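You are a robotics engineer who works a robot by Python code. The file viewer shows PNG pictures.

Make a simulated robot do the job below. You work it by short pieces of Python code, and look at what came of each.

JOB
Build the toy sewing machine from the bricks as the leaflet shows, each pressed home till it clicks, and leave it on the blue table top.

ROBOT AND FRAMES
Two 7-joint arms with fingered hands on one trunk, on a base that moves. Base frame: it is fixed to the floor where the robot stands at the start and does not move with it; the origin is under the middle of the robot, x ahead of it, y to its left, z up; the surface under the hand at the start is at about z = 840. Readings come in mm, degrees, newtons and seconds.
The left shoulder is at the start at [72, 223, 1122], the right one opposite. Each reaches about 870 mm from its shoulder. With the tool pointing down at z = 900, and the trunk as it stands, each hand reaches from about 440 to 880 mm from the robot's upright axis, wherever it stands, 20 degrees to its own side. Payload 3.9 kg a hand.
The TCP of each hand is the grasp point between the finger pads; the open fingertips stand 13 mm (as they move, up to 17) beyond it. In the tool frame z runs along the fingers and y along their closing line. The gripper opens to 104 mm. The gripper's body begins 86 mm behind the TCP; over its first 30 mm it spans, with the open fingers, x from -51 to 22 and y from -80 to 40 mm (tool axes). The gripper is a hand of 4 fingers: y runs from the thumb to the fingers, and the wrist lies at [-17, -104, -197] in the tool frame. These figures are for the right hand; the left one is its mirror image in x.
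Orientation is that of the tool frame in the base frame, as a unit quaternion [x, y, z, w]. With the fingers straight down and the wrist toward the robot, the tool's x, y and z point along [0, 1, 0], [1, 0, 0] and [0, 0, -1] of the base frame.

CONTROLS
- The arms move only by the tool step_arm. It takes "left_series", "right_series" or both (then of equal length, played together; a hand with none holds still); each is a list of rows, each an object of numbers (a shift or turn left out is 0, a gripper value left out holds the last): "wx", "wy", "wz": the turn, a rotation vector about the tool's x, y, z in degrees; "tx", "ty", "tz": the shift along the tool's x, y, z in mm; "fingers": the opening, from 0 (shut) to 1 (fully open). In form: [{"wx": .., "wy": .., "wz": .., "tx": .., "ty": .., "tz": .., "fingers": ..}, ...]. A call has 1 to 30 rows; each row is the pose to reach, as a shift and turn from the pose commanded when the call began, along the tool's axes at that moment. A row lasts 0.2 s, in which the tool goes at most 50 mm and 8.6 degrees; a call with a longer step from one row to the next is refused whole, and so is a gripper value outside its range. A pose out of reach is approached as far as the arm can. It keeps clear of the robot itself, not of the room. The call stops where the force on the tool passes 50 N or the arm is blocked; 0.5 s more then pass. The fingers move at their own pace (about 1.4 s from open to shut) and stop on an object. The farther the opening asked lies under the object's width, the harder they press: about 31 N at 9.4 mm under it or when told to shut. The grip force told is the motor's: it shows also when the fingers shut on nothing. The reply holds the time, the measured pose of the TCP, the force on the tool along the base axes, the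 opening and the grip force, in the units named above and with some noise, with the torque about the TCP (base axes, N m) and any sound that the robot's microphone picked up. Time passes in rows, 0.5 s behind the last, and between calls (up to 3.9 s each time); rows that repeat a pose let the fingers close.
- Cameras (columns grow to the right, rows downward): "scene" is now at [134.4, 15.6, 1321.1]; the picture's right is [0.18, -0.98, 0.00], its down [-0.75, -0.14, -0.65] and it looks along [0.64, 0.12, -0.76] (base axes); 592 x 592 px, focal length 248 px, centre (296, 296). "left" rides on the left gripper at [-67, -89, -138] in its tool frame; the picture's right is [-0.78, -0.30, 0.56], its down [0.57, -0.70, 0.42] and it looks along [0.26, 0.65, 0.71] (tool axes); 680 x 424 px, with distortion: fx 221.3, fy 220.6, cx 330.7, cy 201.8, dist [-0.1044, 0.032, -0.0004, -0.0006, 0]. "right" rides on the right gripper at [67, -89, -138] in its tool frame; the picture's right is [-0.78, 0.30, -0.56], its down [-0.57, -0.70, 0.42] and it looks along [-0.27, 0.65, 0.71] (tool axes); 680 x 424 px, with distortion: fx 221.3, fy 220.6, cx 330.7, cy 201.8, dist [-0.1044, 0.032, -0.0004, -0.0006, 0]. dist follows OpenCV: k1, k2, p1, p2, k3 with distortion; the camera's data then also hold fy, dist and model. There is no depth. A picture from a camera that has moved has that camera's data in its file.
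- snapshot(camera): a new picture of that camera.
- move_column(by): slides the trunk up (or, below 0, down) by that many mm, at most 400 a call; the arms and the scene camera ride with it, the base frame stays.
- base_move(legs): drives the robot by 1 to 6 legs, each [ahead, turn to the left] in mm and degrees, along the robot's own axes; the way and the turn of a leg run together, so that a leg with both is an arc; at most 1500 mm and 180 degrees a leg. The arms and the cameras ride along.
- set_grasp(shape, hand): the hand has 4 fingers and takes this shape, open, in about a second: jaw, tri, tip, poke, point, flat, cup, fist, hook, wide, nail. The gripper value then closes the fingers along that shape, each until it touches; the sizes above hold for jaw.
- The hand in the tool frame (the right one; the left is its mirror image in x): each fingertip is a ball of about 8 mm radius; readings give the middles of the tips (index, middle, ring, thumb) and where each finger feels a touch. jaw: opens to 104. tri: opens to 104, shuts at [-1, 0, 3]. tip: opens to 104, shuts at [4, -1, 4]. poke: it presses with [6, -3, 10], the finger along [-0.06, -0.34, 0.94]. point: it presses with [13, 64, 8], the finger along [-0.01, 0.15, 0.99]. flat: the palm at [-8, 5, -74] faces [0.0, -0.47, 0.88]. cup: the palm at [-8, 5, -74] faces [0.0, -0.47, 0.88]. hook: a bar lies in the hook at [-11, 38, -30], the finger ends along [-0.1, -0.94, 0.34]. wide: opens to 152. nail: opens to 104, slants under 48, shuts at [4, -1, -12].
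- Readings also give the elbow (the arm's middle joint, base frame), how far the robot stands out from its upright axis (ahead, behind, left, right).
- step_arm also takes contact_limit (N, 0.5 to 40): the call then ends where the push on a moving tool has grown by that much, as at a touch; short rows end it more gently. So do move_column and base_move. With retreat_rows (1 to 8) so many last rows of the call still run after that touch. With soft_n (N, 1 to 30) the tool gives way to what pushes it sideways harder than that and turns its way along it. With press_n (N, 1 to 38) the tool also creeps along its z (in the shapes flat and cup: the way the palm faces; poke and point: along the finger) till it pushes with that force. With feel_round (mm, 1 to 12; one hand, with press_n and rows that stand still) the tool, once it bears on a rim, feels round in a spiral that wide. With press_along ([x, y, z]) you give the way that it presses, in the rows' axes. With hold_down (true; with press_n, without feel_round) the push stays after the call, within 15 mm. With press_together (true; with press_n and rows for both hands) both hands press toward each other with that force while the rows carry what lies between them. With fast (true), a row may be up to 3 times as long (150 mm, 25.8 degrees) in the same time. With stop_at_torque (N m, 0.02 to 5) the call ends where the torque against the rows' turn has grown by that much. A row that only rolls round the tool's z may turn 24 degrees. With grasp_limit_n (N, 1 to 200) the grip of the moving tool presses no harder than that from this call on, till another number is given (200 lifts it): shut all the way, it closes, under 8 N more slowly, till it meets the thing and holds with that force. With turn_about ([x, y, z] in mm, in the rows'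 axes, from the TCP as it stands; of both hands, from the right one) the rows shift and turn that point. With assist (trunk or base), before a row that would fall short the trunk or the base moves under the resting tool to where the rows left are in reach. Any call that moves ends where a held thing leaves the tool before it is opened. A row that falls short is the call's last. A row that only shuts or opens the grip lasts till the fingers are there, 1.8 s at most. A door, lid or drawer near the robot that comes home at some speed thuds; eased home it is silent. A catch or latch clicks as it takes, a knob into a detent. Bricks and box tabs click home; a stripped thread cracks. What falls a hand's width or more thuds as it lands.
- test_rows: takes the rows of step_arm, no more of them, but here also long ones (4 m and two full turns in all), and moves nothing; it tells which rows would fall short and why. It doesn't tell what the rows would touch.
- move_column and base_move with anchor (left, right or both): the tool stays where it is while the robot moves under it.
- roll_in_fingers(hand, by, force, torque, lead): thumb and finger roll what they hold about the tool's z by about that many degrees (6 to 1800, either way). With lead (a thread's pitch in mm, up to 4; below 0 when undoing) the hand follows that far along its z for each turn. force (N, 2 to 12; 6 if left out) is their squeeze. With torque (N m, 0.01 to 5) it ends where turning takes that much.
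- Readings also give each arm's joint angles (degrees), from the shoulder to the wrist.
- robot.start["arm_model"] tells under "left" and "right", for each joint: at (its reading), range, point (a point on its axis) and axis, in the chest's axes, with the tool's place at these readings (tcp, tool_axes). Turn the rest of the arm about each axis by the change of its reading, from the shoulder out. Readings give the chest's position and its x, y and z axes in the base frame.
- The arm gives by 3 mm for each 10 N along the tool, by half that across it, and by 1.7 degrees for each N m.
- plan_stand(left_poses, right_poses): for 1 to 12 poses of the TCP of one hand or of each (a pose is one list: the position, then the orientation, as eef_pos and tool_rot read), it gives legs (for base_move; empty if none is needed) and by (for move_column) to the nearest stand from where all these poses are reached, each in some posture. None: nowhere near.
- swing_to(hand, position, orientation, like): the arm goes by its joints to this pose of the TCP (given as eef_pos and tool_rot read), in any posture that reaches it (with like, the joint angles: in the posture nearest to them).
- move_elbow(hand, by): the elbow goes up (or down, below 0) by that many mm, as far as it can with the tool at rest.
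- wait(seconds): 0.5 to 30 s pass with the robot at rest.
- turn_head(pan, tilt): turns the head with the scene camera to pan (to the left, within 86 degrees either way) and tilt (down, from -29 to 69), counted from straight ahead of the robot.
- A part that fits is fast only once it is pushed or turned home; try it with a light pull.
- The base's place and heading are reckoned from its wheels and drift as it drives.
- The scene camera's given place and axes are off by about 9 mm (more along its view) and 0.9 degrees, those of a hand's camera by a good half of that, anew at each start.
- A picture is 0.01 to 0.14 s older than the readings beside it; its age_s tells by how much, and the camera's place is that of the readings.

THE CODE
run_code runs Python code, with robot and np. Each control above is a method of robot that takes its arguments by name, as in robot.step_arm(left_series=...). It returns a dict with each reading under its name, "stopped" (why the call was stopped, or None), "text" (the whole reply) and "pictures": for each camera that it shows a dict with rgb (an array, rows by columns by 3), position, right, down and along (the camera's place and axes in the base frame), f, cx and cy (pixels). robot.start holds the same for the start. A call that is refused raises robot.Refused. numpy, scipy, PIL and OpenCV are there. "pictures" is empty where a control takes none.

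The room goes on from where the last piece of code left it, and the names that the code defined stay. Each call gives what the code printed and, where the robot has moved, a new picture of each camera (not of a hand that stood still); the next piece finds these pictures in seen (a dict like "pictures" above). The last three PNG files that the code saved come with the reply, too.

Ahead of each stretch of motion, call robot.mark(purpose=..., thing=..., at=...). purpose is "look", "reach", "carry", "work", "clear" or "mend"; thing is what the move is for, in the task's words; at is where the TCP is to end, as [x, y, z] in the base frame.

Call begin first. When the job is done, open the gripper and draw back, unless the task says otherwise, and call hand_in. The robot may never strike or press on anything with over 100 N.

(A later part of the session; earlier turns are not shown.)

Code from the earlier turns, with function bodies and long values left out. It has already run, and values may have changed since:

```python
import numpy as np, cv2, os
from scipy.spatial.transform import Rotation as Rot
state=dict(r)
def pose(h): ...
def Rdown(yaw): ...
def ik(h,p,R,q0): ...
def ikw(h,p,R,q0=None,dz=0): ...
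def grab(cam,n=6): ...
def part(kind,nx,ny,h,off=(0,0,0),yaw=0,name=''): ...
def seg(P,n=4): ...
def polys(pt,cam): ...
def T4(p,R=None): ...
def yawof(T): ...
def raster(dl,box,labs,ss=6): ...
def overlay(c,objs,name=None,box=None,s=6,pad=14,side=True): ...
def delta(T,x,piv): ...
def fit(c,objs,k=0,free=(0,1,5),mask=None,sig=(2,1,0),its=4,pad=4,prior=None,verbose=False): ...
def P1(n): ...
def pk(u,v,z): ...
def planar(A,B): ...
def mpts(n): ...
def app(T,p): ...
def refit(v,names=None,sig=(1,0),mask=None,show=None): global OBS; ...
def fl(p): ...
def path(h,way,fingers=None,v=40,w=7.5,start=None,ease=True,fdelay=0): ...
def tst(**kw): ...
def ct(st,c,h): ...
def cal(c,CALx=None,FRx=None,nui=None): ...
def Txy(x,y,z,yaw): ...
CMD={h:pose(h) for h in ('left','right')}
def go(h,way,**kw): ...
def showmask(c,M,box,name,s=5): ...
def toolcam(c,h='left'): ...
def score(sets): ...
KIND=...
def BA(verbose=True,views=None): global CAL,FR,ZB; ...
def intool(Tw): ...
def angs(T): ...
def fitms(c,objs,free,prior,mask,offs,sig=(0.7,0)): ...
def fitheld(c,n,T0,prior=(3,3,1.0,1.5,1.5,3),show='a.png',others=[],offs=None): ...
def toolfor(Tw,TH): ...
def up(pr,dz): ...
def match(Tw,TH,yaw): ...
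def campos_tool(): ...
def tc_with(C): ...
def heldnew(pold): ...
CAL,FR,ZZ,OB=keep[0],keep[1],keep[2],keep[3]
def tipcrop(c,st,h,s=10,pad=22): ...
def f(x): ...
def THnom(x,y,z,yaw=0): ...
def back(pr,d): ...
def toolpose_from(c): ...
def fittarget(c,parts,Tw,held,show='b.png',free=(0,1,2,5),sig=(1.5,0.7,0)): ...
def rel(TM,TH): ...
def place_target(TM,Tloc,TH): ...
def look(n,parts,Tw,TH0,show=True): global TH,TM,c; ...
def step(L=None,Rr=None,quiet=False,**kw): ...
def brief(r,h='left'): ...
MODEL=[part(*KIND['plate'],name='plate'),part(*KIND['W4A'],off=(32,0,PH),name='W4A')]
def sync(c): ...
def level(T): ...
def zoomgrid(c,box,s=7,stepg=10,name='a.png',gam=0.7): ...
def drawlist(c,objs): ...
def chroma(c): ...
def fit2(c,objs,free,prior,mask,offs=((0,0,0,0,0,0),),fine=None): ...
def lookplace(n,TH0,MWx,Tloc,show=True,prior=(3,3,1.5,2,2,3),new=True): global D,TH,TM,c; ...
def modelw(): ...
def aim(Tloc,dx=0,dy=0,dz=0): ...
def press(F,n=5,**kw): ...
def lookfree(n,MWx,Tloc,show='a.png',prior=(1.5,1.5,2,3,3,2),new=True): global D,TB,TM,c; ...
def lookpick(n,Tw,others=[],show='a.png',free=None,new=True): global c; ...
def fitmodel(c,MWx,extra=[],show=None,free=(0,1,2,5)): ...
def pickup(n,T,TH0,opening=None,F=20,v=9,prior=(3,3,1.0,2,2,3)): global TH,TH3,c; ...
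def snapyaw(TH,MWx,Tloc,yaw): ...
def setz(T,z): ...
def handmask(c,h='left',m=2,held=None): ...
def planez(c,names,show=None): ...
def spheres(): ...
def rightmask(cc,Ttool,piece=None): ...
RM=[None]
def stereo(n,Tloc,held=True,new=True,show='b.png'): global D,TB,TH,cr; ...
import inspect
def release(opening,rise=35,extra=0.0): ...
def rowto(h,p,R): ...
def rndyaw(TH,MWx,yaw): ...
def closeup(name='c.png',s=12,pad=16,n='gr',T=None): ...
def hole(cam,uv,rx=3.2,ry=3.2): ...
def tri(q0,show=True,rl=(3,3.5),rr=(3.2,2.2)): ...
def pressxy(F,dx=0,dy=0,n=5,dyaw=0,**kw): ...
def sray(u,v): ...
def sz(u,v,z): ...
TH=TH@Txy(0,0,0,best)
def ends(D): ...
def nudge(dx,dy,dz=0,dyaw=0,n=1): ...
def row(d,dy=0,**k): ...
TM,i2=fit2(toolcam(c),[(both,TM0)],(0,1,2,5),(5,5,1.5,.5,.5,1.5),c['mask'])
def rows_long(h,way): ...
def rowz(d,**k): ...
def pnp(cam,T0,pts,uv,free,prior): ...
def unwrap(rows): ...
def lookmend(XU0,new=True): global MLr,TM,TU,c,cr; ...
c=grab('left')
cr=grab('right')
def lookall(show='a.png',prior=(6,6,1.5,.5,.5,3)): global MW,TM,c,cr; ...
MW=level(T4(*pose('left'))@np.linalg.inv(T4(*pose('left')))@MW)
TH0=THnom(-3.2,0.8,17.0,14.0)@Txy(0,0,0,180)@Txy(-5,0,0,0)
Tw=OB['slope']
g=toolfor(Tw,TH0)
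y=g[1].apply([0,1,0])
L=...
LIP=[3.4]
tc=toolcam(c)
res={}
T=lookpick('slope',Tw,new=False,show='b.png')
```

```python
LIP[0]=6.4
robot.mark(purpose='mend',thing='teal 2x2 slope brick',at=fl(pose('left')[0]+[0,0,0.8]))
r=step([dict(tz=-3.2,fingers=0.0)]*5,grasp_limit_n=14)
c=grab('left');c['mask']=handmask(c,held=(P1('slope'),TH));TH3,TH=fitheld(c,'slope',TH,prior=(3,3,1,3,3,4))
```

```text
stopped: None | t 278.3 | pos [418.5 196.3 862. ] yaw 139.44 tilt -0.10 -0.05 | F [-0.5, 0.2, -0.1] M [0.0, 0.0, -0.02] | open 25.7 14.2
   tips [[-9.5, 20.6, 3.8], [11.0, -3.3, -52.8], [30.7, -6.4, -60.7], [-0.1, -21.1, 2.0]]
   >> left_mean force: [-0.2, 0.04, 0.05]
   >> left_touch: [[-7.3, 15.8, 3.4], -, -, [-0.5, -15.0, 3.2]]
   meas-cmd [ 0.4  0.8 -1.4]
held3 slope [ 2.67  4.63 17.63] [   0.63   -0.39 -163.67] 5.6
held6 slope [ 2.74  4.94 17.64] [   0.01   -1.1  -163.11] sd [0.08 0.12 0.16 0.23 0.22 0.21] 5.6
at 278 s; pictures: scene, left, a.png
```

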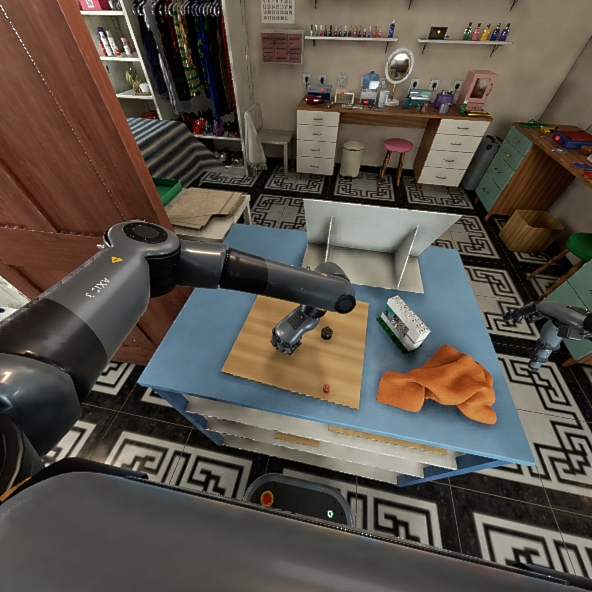

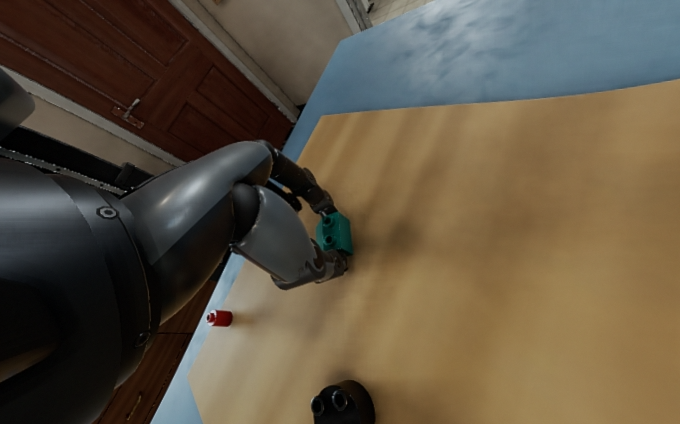

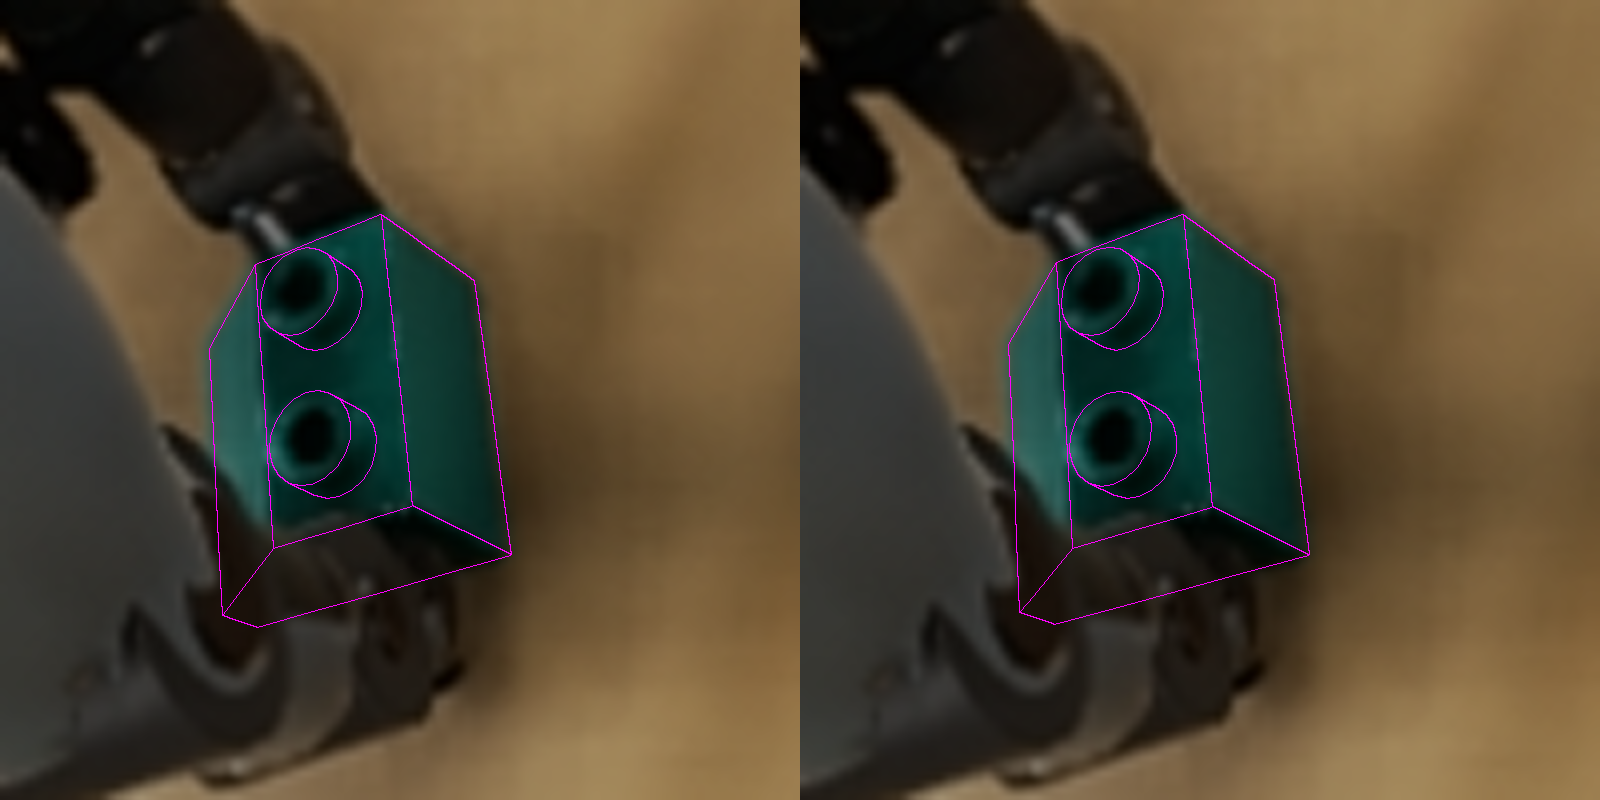

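```python
Tloc=Txy(48,0,89.6,180)
TH=TH3.copy();TH[:3,3]-=np.array([1.0,1.4,2.2])
g=toolfor(MW@Tloc,TH);y=g[1].apply([0,1,0]);print(g[0],np.degrees(np.arctan2(y[1],y[0])))
robot.mark(purpose='carry',thing='teal 2x2 slope brick',at=fl(g[0]))
sync(c);p0,R0=CMD['left']
L=unwrap(go('left',[(p0+[0,0,14],Rdown(-219)),(p0+[8,-14,48],Rdown(-198)),(np.array([465,110,945.]),Rdown(-145)),(np.array([520,20,966.]),Rdown(-90)),(g[0]+[-12,18,27],Rdown(-46)),up(g,21),up(g,10)],v=40,w=8.3));print(len(L),[round(w['wz']) for w in L])
r=step(L)
D=lookplace('slope',TH,MW,Tloc,prior=(2,2,1.5,4,4,3)); D=stereo('slope',Tloc)
```

```text
[577.  -73.3 943. ] -37.46257497438814
26 [-3, -11, -18, -26, -33, -41, -48, -56, -64, -71, -79, -86, -94, -101, -109, -116, -124, -131, -139, -146, -154, -161, -169, -176, -182, -183]
stopped: None | t 284.1 | pos [572.8 -73.7 954.2] yaw -37.89 tilt 0.30 -0.36 | F [0.1, -0.1, -0.4] M [-0.01, -0.04, -0.02] | open 25.8 13.7
   tips [[-9.5, 20.6, 3.8], [11.1, -2.3, -58.0], [29.8, -4.7, -63.9], [-0.2, -20.8, 2.9]]
   >> left_touch: [[-6.7, 16.0, 4.1], -, -, [-1.2, -14.2, 2.9]]
   meas-cmd [-4.2 -0.4  1.2]
held [ 2.09  4.7  17.5 ] [   0.1    -0.59 -164.23] sd [0.06 0.11 0.16 0.28 0.21 0.22] 8.6
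model [-42.07  -7.89 115.01] [-0.35 -0.24 16.04] coarse [-42.08  -7.94 114.87] 15.87 guess [-41.97  -7.45 115.29] 15.87 sd [0.01 0.02 0.06 0.02] 16.2
OFFSET [2.4  0.55 8.07] yaw,pitch,roll [0.27 0.18 0.04]
left  [2.4  0.55 8.07] [0.27 0.18 0.04]
right [ 0.7  -1.84  9.38] [ 0.42 -0.36 -0.61]
BOTH  [ 4.11 -1.29 11.31] [ 0.34 -0.09 -0.29]
rms 16.0 14.6 right model [ 543.1  -102.97  836.28] 35.97
at 284 s; pictures: scene, left, a.png, b.png
```

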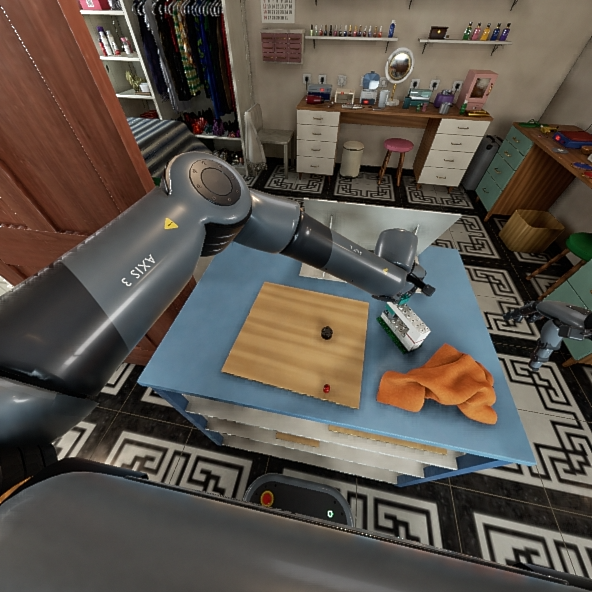

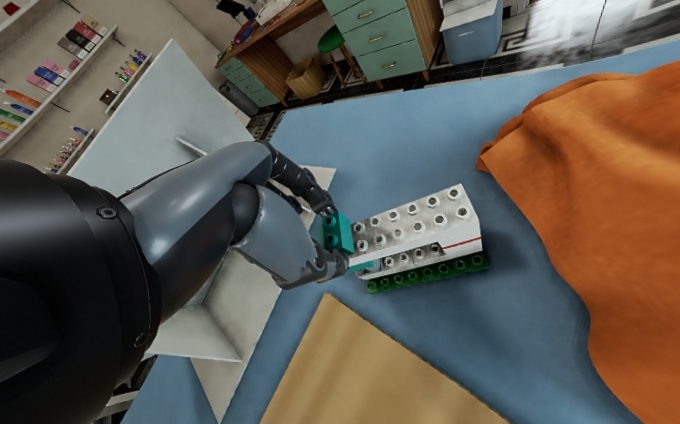

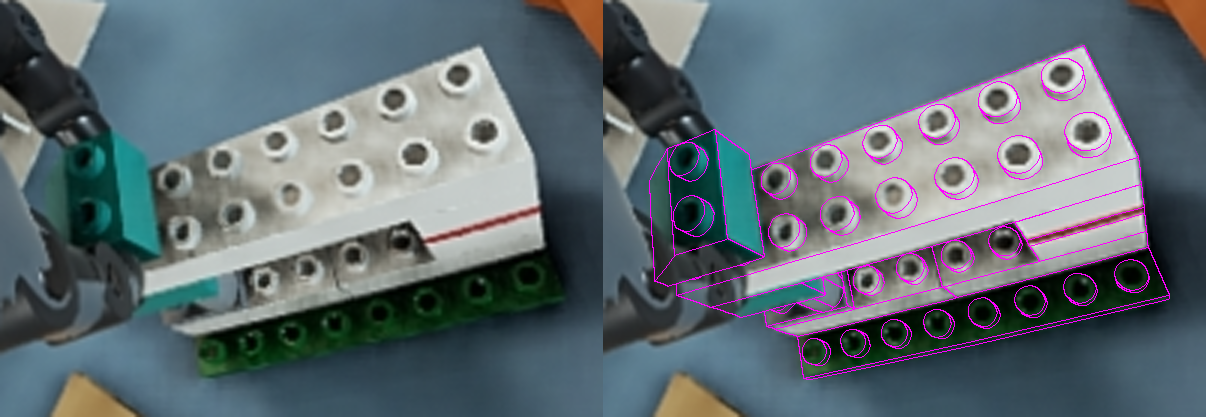

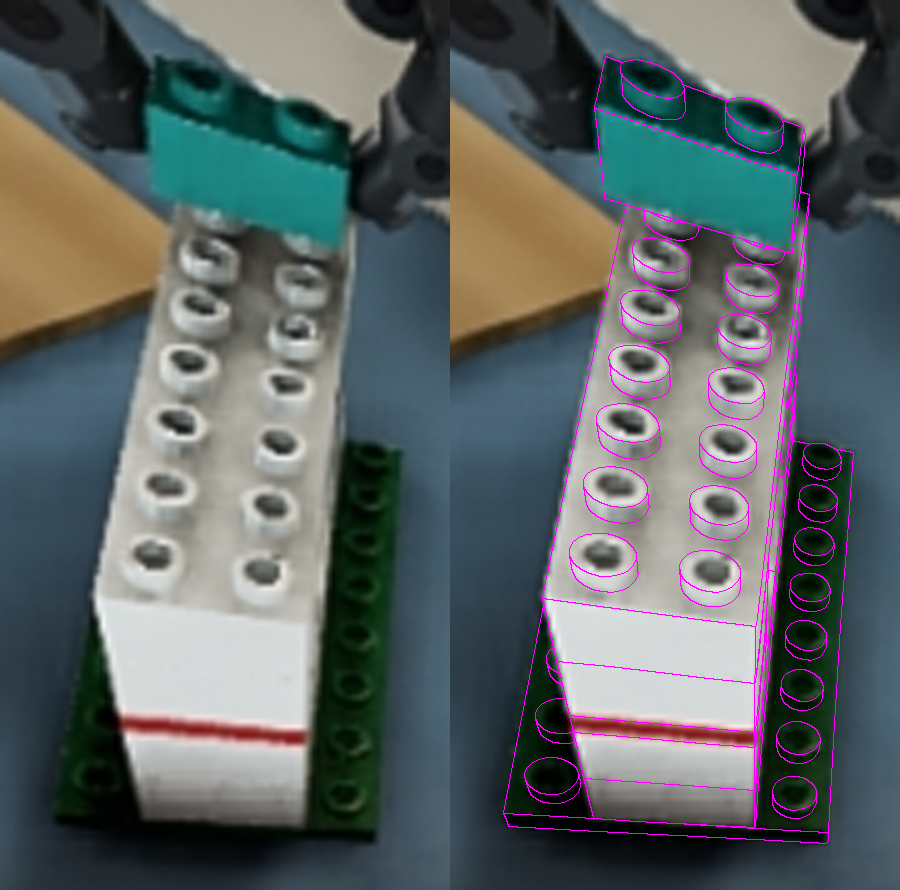

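```python
MW=modelw();print(MW[:3,3],yawof(MW))
g=aim(Tloc,0,0,5.4)
r=step(go('left',[g],v=3.5,w=2.5))
D=lookplace('slope',TH,MW,Tloc,prior=(2,2,1.5,3,3,2)); D=stereo('slope',Tloc)
print('in model axes',np.round(Tloc[:3,:3]@D[:3,3],2))
```

```text
[ 541.5 -102.   838.3] 36.044518755827355
stopped: None | t 285.0 | pos [580.  -72.9 947.3] yaw -37.89 tilt 0.67 -0.06 | F [0.3, 0.8, -0.3] M [0.02, -0.01, 0.0] | open 25.8 14.0
   tips [[-9.5, 20.6, 3.8], [11.1, -2.3, -58.0], [29.8, -4.7, -63.9], [-0.2, -20.8, 2.9]]
   >> left_touch: [[-6.6, 15.7, 3.6], -, -, [-0.9, -15.4, 2.3]]
   meas-cmd [ 2.3  0.1 -0.2]
held [ 1.35  3.05 15.36] [  -0.09    0.26 -164.7 ] sd [0.07 0.13 0.16 0.28 0.2  0.19] 10.0
model [-47.53 -11.36 108.52] [-0.12 -0.64 16.04] coarse [-47.74 -11.26 108.86] 15.9 guess [-47.74 -12.41 108.41] 16.04 sd [0.01 0.02 0.05 0.02] 16.7
OFFSET [-1.96  0.68  4.1 ] yaw,pitch,roll [ 0.74  0.65 -0.39]
left  [-1.96  0.68  4.1 ] [ 0.74  0.65 -0.39]
right [-2.93  0.2   4.98] [-0.34  0.75 -0.35]
BOTH  [-1.5   0.19  5.49] [ 0.2   0.7  -0.37]
rms 16.1 15.0 right model [ 543.09 -103.    836.2 ] 35.98
in model axes [ 1.5 -0.2  5.5]
at 285 s; pictures: scene, left, a.png, b.png
```

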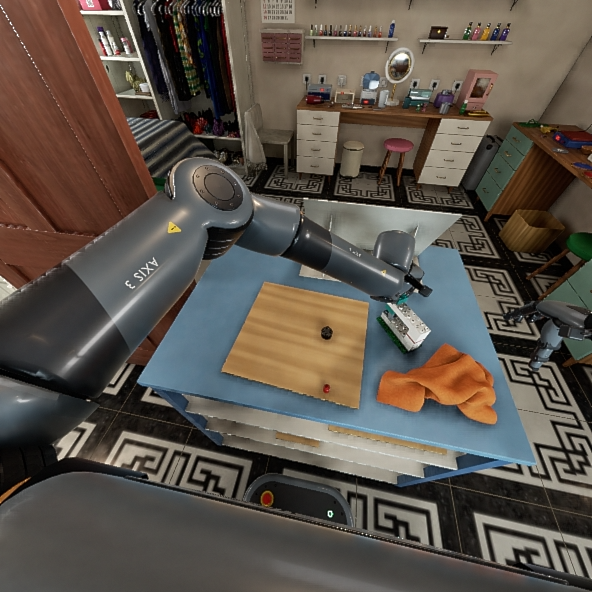

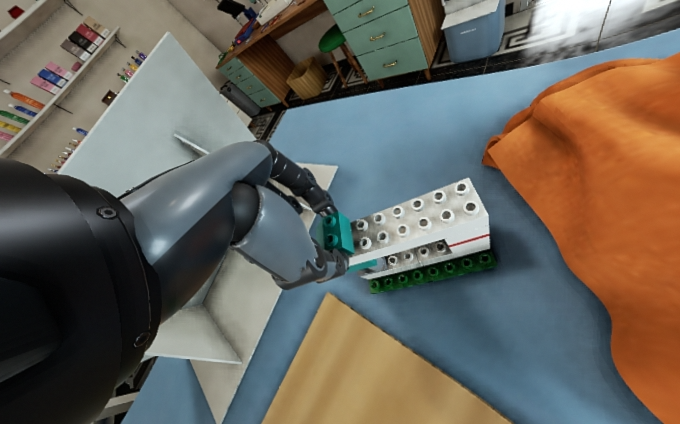

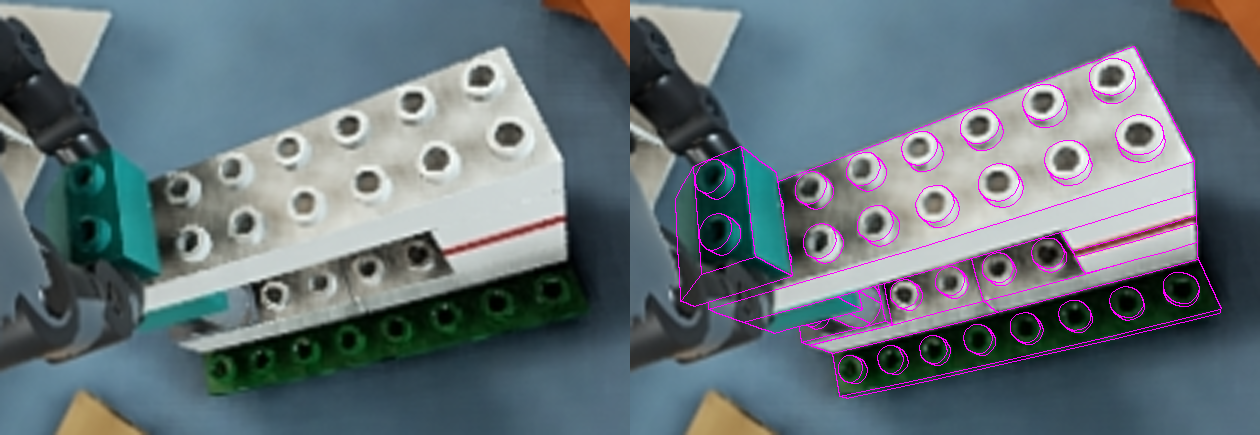

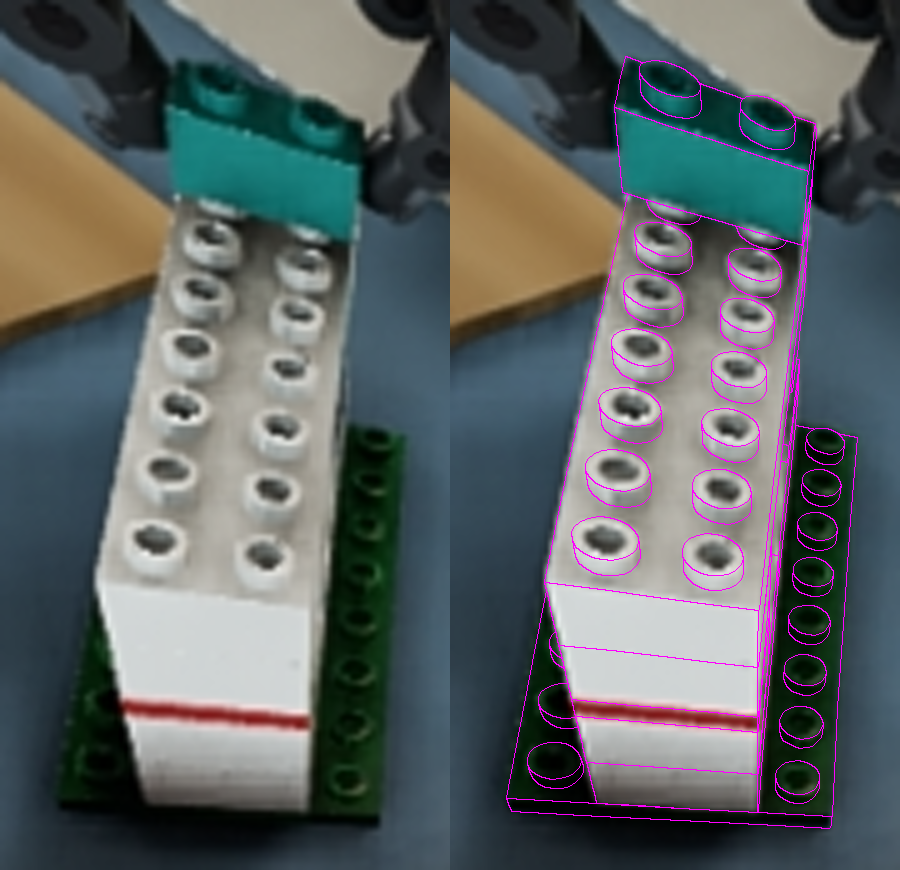

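```python
r=nudge(-1.15,0.0,-0.4,0)
D=lookplace('slope',TH,MW,Tloc,prior=(2,2,1.5,3,3,2)); D=stereo('slope',Tloc)
print('in model axes',np.round(Tloc[:3,:3]@D[:3,3],2))
```

```text
stopped: None | t 285.6 | pos [577.9 -73.  947.6] yaw -37.90 tilt 0.72 0.10 | F [0.4, -0.4, 1.1] M [0.0, 0.02, 0.01] | open 25.8 13.6
   tips [[-9.5, 20.6, 3.8], [11.1, -2.3, -58.0], [29.8, -4.7, -63.9], [-0.2, -20.8, 2.9]]
   >> left_touch: [[-6.9, 15.4, 4.5], -, -, [-0.8, -15.0, 3.0]]
   meas-cmd [-1.1  0.6  0.8]
held [ 1.58  3.78 15.97] [  -0.2    -0.93 -164.19] sd [0.06 0.11 0.13 0.31 0.16 0.2 ] 9.0
model [-46.24 -10.9  109.01] [-0.06 -0.71 16.03] coarse [-46.61 -10.69 109.55] 15.95 guess [-46.14 -11.2  108.61] 16.07 sd [0.01 0.02 0.04 0.02] 15.3
OFFSET [-0.88  1.15  4.03] yaw,pitch,roll [0.23 0.92 0.47]
left  [-0.88  1.15  4.03] [0.23 0.92 0.47]
right [-1.69  0.45  4.48] [-1.7  -0.41  1.17]
BOTH  [-0.05  0.54  5.46] [-0.74  0.25  0.81]
rms 16.4 13.6 right model [ 542.98 -103.03  836.45] 35.95
in model axes [ 0.1 -0.5  5.5]
at 286 s; pictures: scene, a.png, b.png
```

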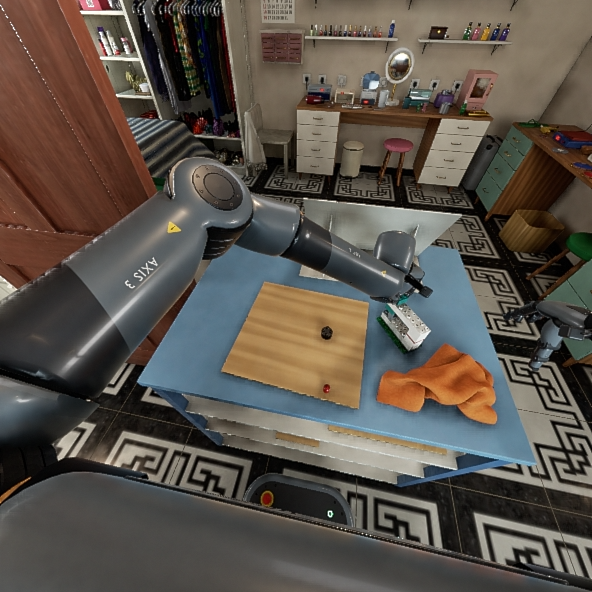

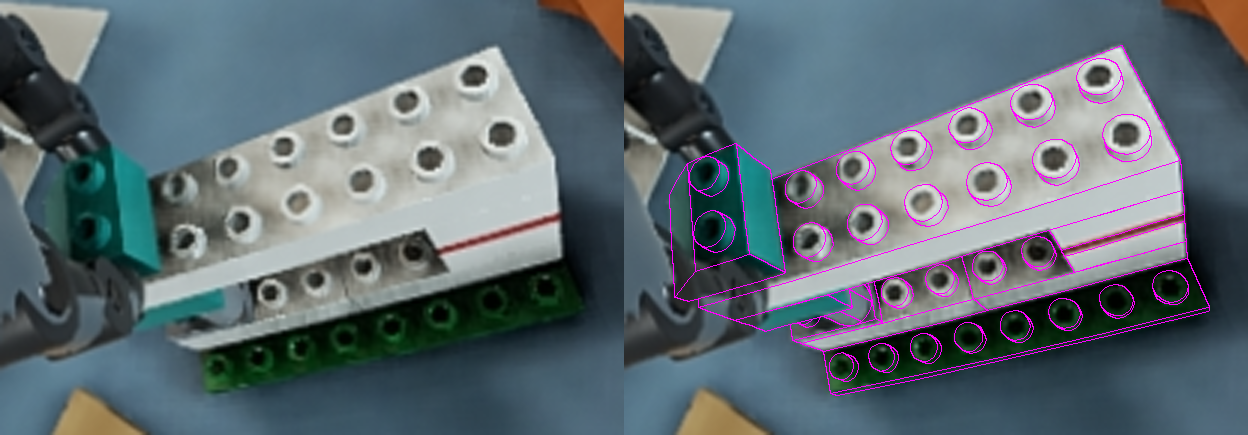

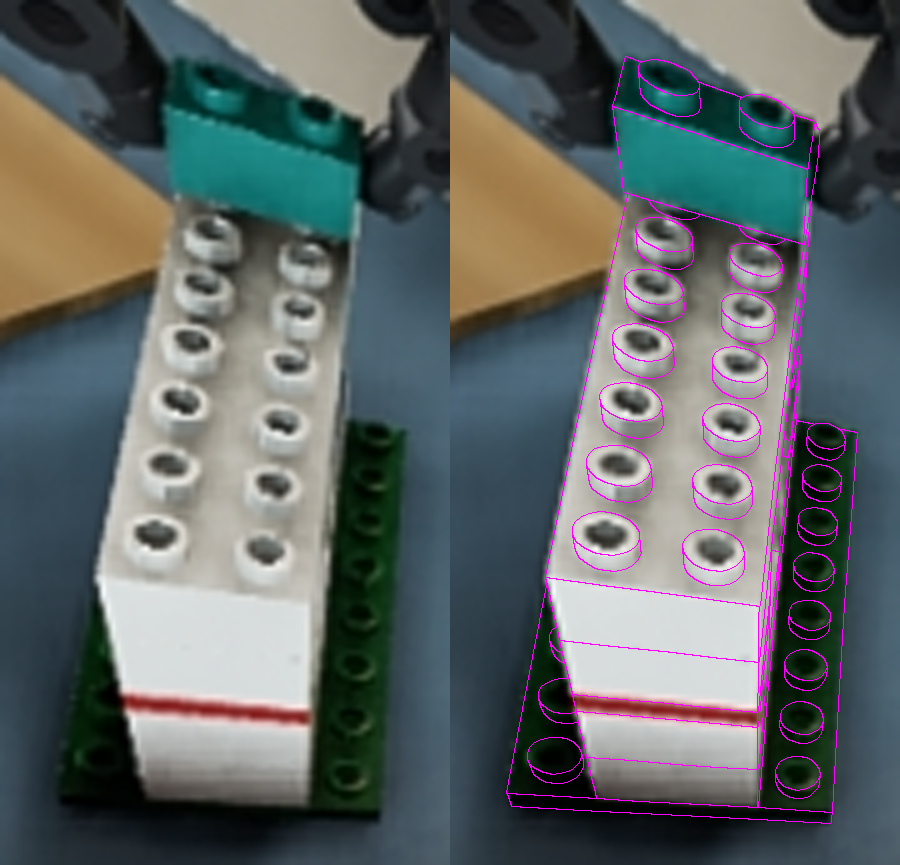

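```python
robot.mark(purpose='work',thing='teal 2x2 slope brick',at=fl(pose('left')[0]-[0,0,5.4]))
r=pressxy(4,0.0,0.25,4)
D=lookplace('slope',TH,MW,Tloc,prior=(2,2,1.5,3,3,2)); D=stereo('slope',Tloc)
print('in model axes',np.round(Tloc[:3,:3]@D[:3,3],2))
```

```text
stopped: None | t 286.7 | pos [577.6 -72.8 946. ] yaw -37.90 tilt 0.72 0.10 | F [0.5, 0.2, 4.8] M [0.05, 0.02, 0.0] | open 25.8 13.8
   tips [[-9.5, 20.6, 3.8], [11.1, -2.3, -58.0], [29.8, -4.7, -63.9], [-0.2, -20.8, 2.9]]
   >> left_mean force: [-0.11, 0.34, 2.9]
   >> left_touch: [[-8.1, 16.5, 4.2], -, -, [-0.8, -14.7, 2.4]]
   meas-cmd [-0.   0.4  2.6]
held [ 1.91  4.14 15.86] [  -1.3    -1.23 -163.28] sd [0.08 0.13 0.17 0.29 0.21 0.24] 9.4
model [-46.63 -11.19 106.65] [ 0.01 -0.7  15.95] coarse [-46.86 -11.1  106.84] 15.87 guess [-46.08 -11.21 107.13] 16.04 sd [0.01 0.02 0.05 0.02] 15.9
OFFSET [-1.79  1.54  1.79] yaw,pitch,roll [-0.75  1.7   0.62]
left  [-1.79  1.54  1.79] [-0.75  1.7   0.62]
right [-3.71  0.05  1.4 ] [-1.06 -0.09  0.4 ]
BOTH  [-0.73  0.51  3.43] [-0.91  0.81  0.51]
rms 16.7 14.3 right model [ 542.56 -103.33  836.45] 36.03
in model axes [ 0.7 -0.5  3.4]
at 287 s; pictures: scene, a.png, b.png
```

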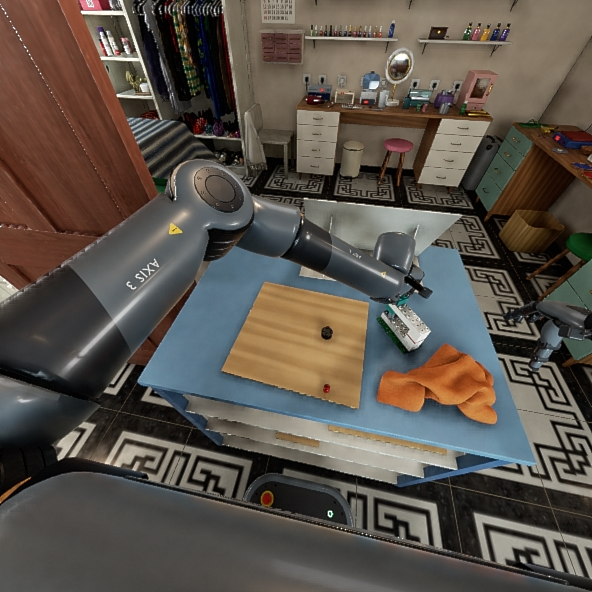

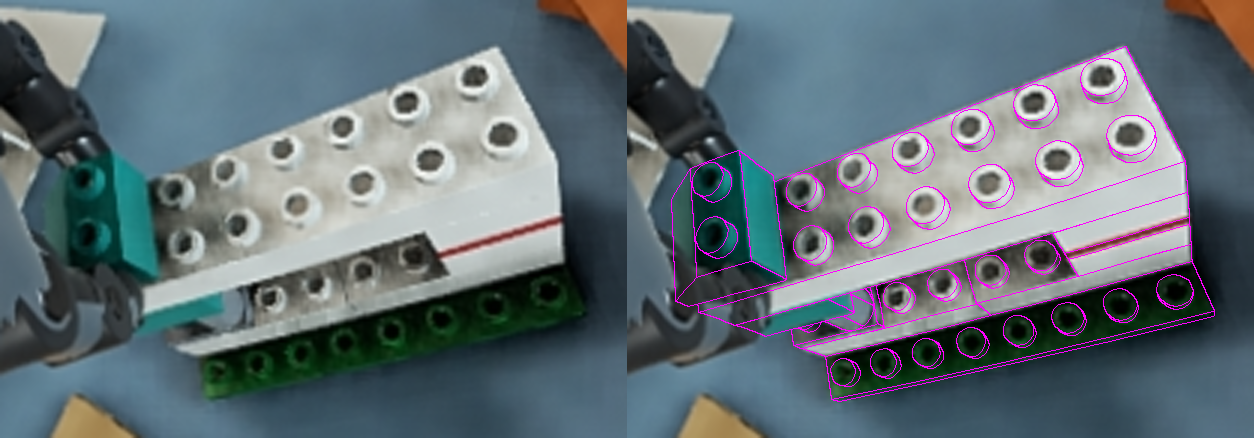

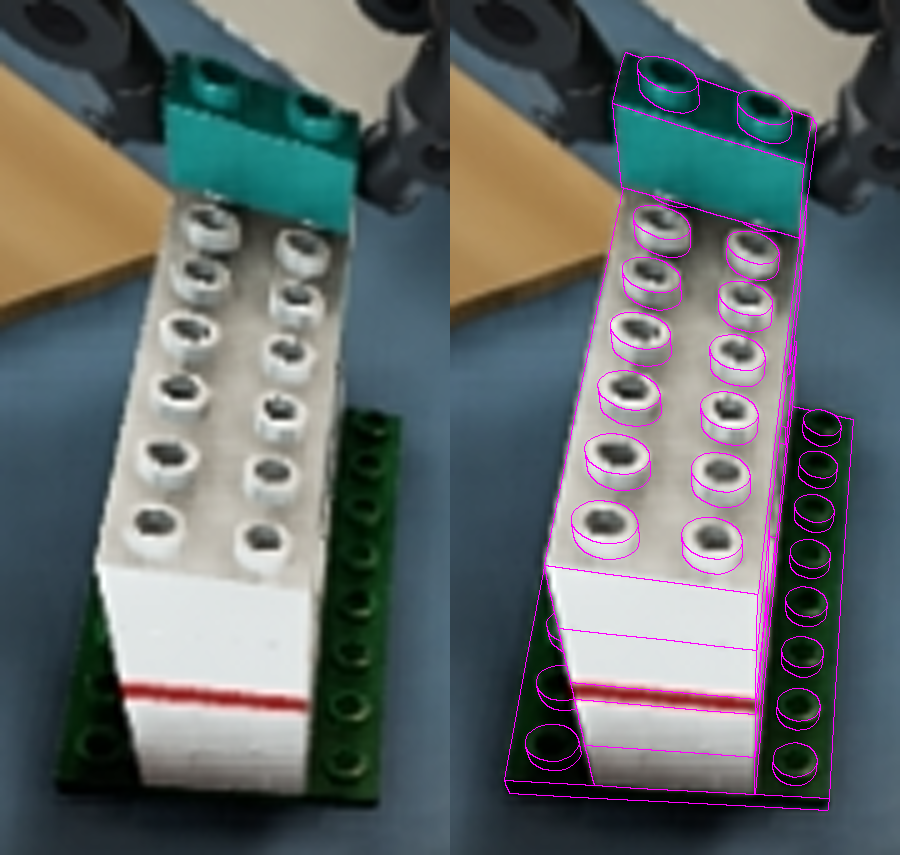

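```python
r=pressxy(20,-0.1,0.4,6,grasp_limit_n=23)
D=lookplace('slope',TH,MW,Tloc,prior=(2,2,1.5,3,3,2)); D=stereo('slope',Tloc)
print('in model axes',np.round(Tloc[:3,:3]@D[:3,3],2))
```

```text
stopped: None | t 288.2 | pos [577.5 -74.7 941.5] yaw -37.90 tilt 0.36 0.56 | F [0.1, 1.0, 18.9] M [-0.01, 0.09, 0.18] | open 24.9 23.2
   tips [[-9.5, 20.6, 3.8], [11.1, -2.3, -58.0], [29.8, -4.7, -63.9], [2.6, -19.8, 1.8]]
   >> left_mean force: [0.24, 1.0, 14.83]
   >> left_touch: [[-7.2, 15.6, 3.7], -, -, [-0.5, -15.1, 2.4]]
   >> heard: click
   meas-cmd [ 0.2 -1.7 10.2]
held [ 2.92  5.03 15.44] [   0.2     1.45 -163.86] sd [0.09 0.15 0.16 0.36 0.29 0.25] 10.4
model [-45.59 -11.94 101.26] [ 0.51 -0.44 15.87] coarse [-45.85 -11.85 101.69] 15.81 guess [-44.82 -12.76 102.02] 16.04 sd [0.01 0.02 0.05 0.02] 16.4
OFFSET [-2.54  2.4  -3.31] yaw,pitch,roll [-0.27  0.23 -0.54]
left  [-2.54  2.4  -3.31] [-0.27  0.23 -0.54]
right [-4.42  0.25 -1.8 ] [-1.54 -0.71  0.8 ]
BOTH  [-0.52  0.49  0.44] [-0.9  -0.24  0.13]
rms 15.8 14.0 right model [ 543.34 -102.56  835.72] 35.99
in model axes [ 0.5 -0.5  0.4]
at 288 s; pictures: scene, left, a.png, b.png
```

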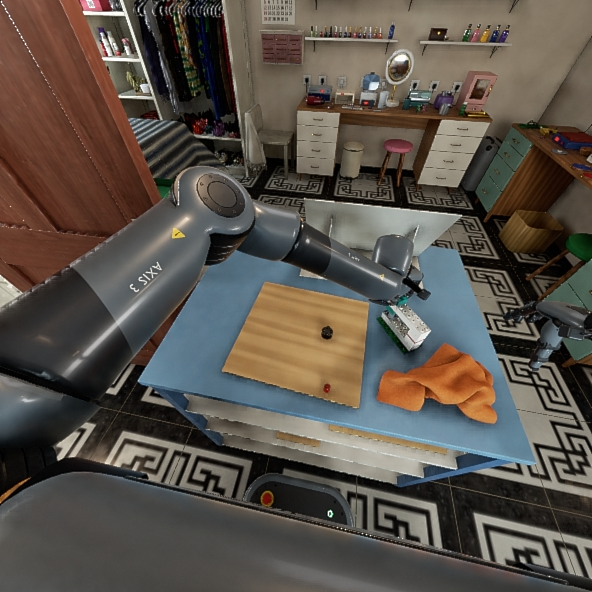

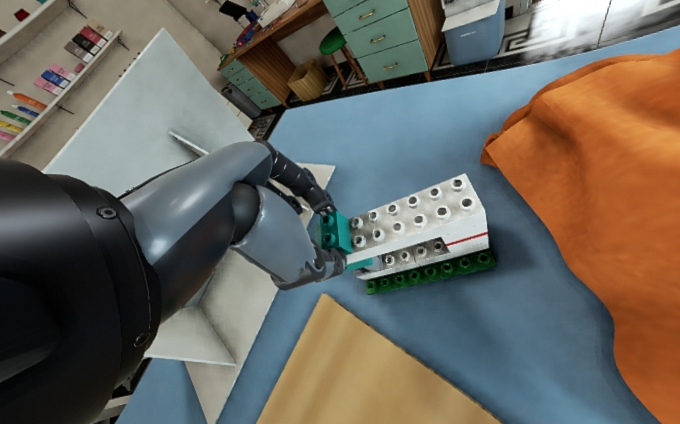

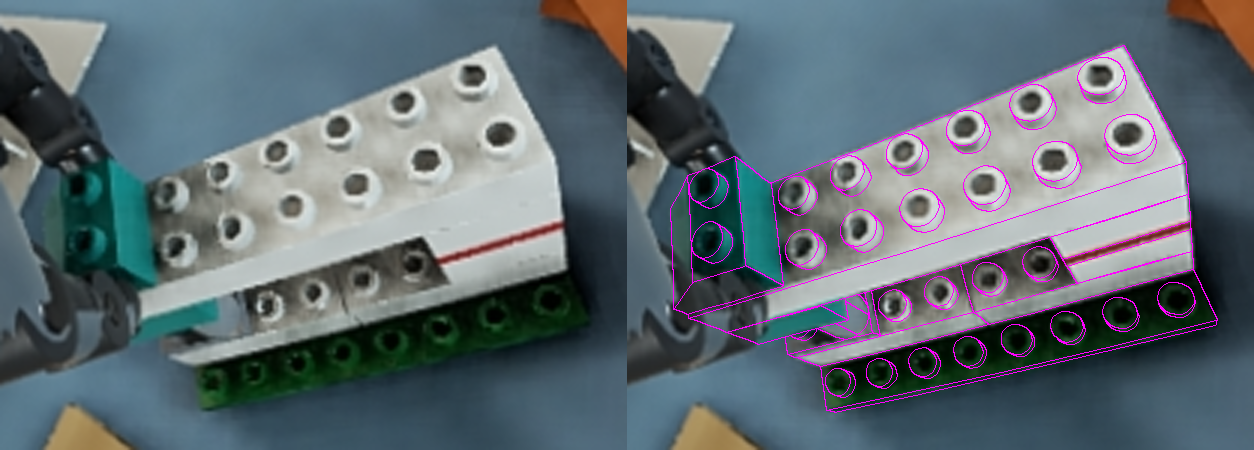

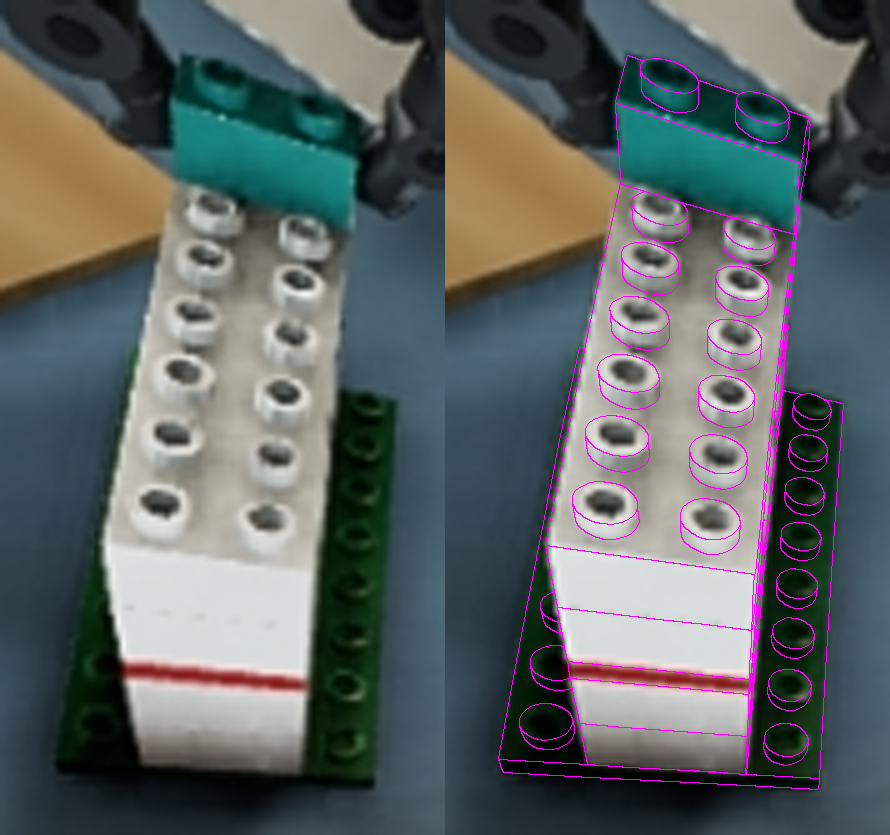

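```python
MW=level(T4(*pose('left'))@TM);MW[2,3]=838.0;print(MW[:3,3],yawof(MW))
MODEL.append(part(*KIND['slope'],off=(48,0,89.6),yaw=180,name='slope'))
TH0=THnom(-2.95,0.4,16.05,0);TH0[:3,:3]=Rot.from_euler('x',5.0,degrees=True).as_matrix()@TH0[:3,:3];TH0=TH0@Txy(0,0,-1.2,0);print(TH0[:3,3],angs(TH0))
Tw=T4(np.array([325.5,75.7,846.6]),np.eye(3))
TH0=rndyaw(TH0,Tw,-60);g=toolfor(Tw,TH0);print(g[0],g[1].apply([0,1,0]))
print(tst(left_series=[rowto('left',[570,-70,985],Rdown(-38)),rowto('left',[450,10,950],Rdown(-50)),rowto('left',*up(g,30)),rowto('left',*g)]))
robot.mark(purpose='clear',thing='teal 2x2 slope brick',at=fl(pose('left')[0]+[0,0,36]))
r=pressxy(3,0,0,4,grasp_limit_n=9)
r=step(release(46/104,36,extra=0.3))
robot.mark(purpose='reach',thing='red round 1x1 brick',at=fl(g[0]))
CMD['left']=pose('left')
r=step(go('left',[(np.array([520,-10,975.]),Rdown(-43)),(g[0]+[30,-8,62],g[1]),up(g,42),up(g,28)],v=42,fingers=32/104,fdelay=2))
print(state['left_joint angles'])
T=lookpick('rr',Tw)
```

```text
[ 541.3 -103.4  838. ] 36.23703113496643
[-3.   0.3 17.2] [5. 0. 0.]
[327.2  78.7 863.8] [ 0.5 -0.9  0.1]
every row is in reach
stopped: None | t 289.5 | pos [578.7 -73.1 941. ] yaw -38.05 tilt 0.31 0.15 | F [0.2, -0.5, 3.7] M [-0.02, -0.01, -0.01] | open 26.0 9.2
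   tips [[-9.5, 20.6, 3.8], [11.1, -2.3, -58.0], [29.8, -4.7, -63.9], [3.4, -21.5, 2.1]]
   >> left_mean force: [0.7, -0.36, 7.42]
   >> left_touch: [[-6.6, 16.8, 4.1], -, -, [0.0, -15.2, 2.7]]
   meas-cmd [ 1.4 -0.1  2. ]
stopped: None | t 292.2 | pos [576.4 -73.1 977.3] yaw -38.05 tilt 0.36 0.05 | F [-0.9, 0.3, 0.3] M [0.03, 0.0, 0.02] | open 46.6 0.0
   tips [[-9.4, 30.3, 4.5], [10.9, -4.3, -46.3], [30.1, -6.6, -53.5], [0.3, -31.6, 2.1]]
   meas-cmd [-0.9 -0.1  0. ]
stopped: None | t 294.5 | pos [329.4  78.5 893.2] yaw -59.95 tilt -0.09 5.19 | F [0.5, 0.0, 0.1] M [0.03, -0.02, -0.03] | open 31.7 0.1
   tips [[-8.5, 22.7, 4.0], [11.2, -2.7, -45.0], [30.1, -6.6, -53.5], [0.1, -25.6, 3.2]]
   meas-cmd [ 2.2 -0.2  1.4]
[71.0, 57.5, -112.2, 130.5, 3.3, -31.6, 73.4]
pick rr [-3.04 -4.6  46.75] [ 5.13 -1.34 29.98] vs [-4.59 -4.47 45.58] [ 5.13 -1.34 29.98] sd [0.15 0.21 0.36] 9.2
at 294 s; pictures: scene, left, a.png
```

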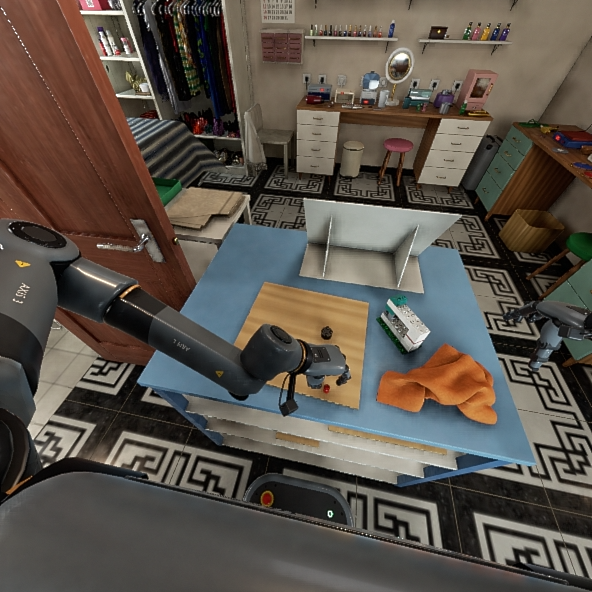

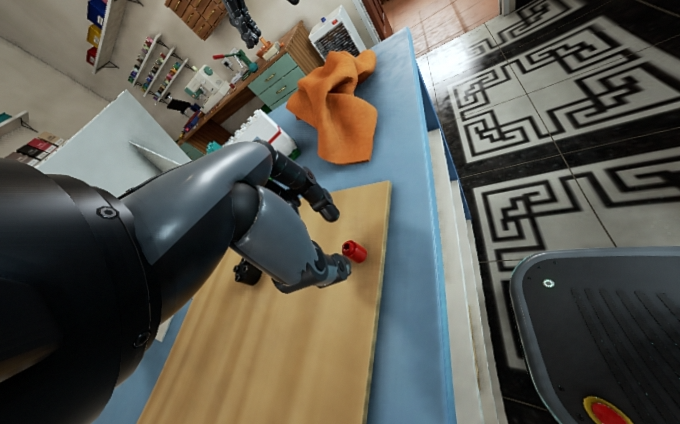

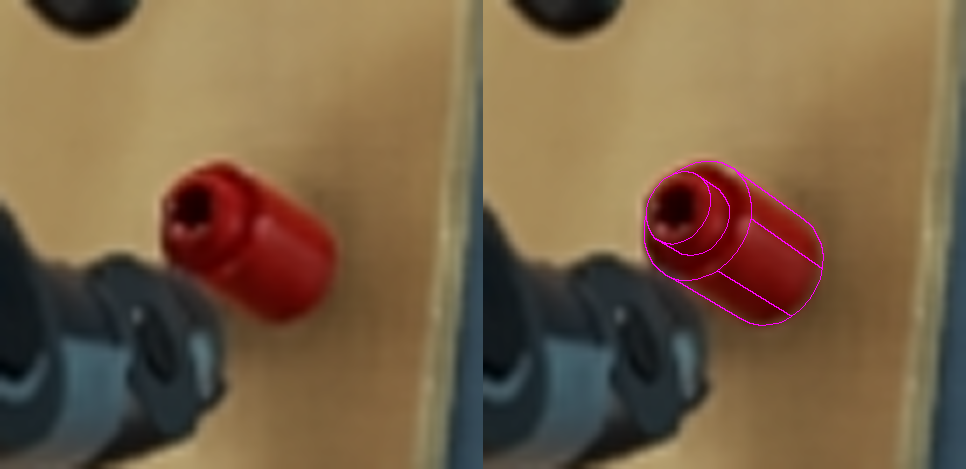

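```python
Tw=T4((T4(*CMD['left'])@T)[:3,3],np.eye(3));cp=app(T4(*CMD['left']),campos_tool())[0];d=Tw[:3,3]-cp;Tw[:3,3]=cp+d*(847.4-cp[2])/d[2];print(Tw[:3,3])
g=toolfor(Tw,TH0)
r=step(go('left',[up(g,10),g],v=9,fingers=27/104))
c=grab('left');c['mask']=handmask(c);sync(c)
T0=np.linalg.inv(T4(*CMD['left']))@Tw
T,info=fitms(toolcam(c),[(P1('rr'),T0)],(0,1,2),(4,4,2.5,1,1,1),c['mask'],[(a,b,0,0,0,0) for a in(-2,0,2) for b in(-2,0,2)],sig=(1,0))
print(T[:3,3],'want',TH0[:3,3],'readings say',T0[:3,3],info['sd'],info['rms']);overlay(toolcam(c),[(P1('rr'),T)],'a.png',s=9,pad=22);
```

```text
[325.6  77.2 847.4]
stopped: None | t 295.5 | pos [327.7  81.2 864.9] yaw -60.07 tilt 0.17 4.67 | F [-0.1, 0.2, 0.0] M [-0.01, -0.02, 0.03] | open 27.4 0.1
   tips [[-9.4, 21.9, 3.9], [11.2, -2.7, -45.0], [30.1, -6.6, -53.5], [1.1, -22.6, 3.2]]
   meas-cmd [0.4 1.  0.3]
[-2.2  3.6 21.8] want [-3.   0.3 17.2] readings say [-4.4  1.  17.5] [0.1 0.2 0.2] 11.638790305934442
at 296 s; pictures: scene, left, a.png
```

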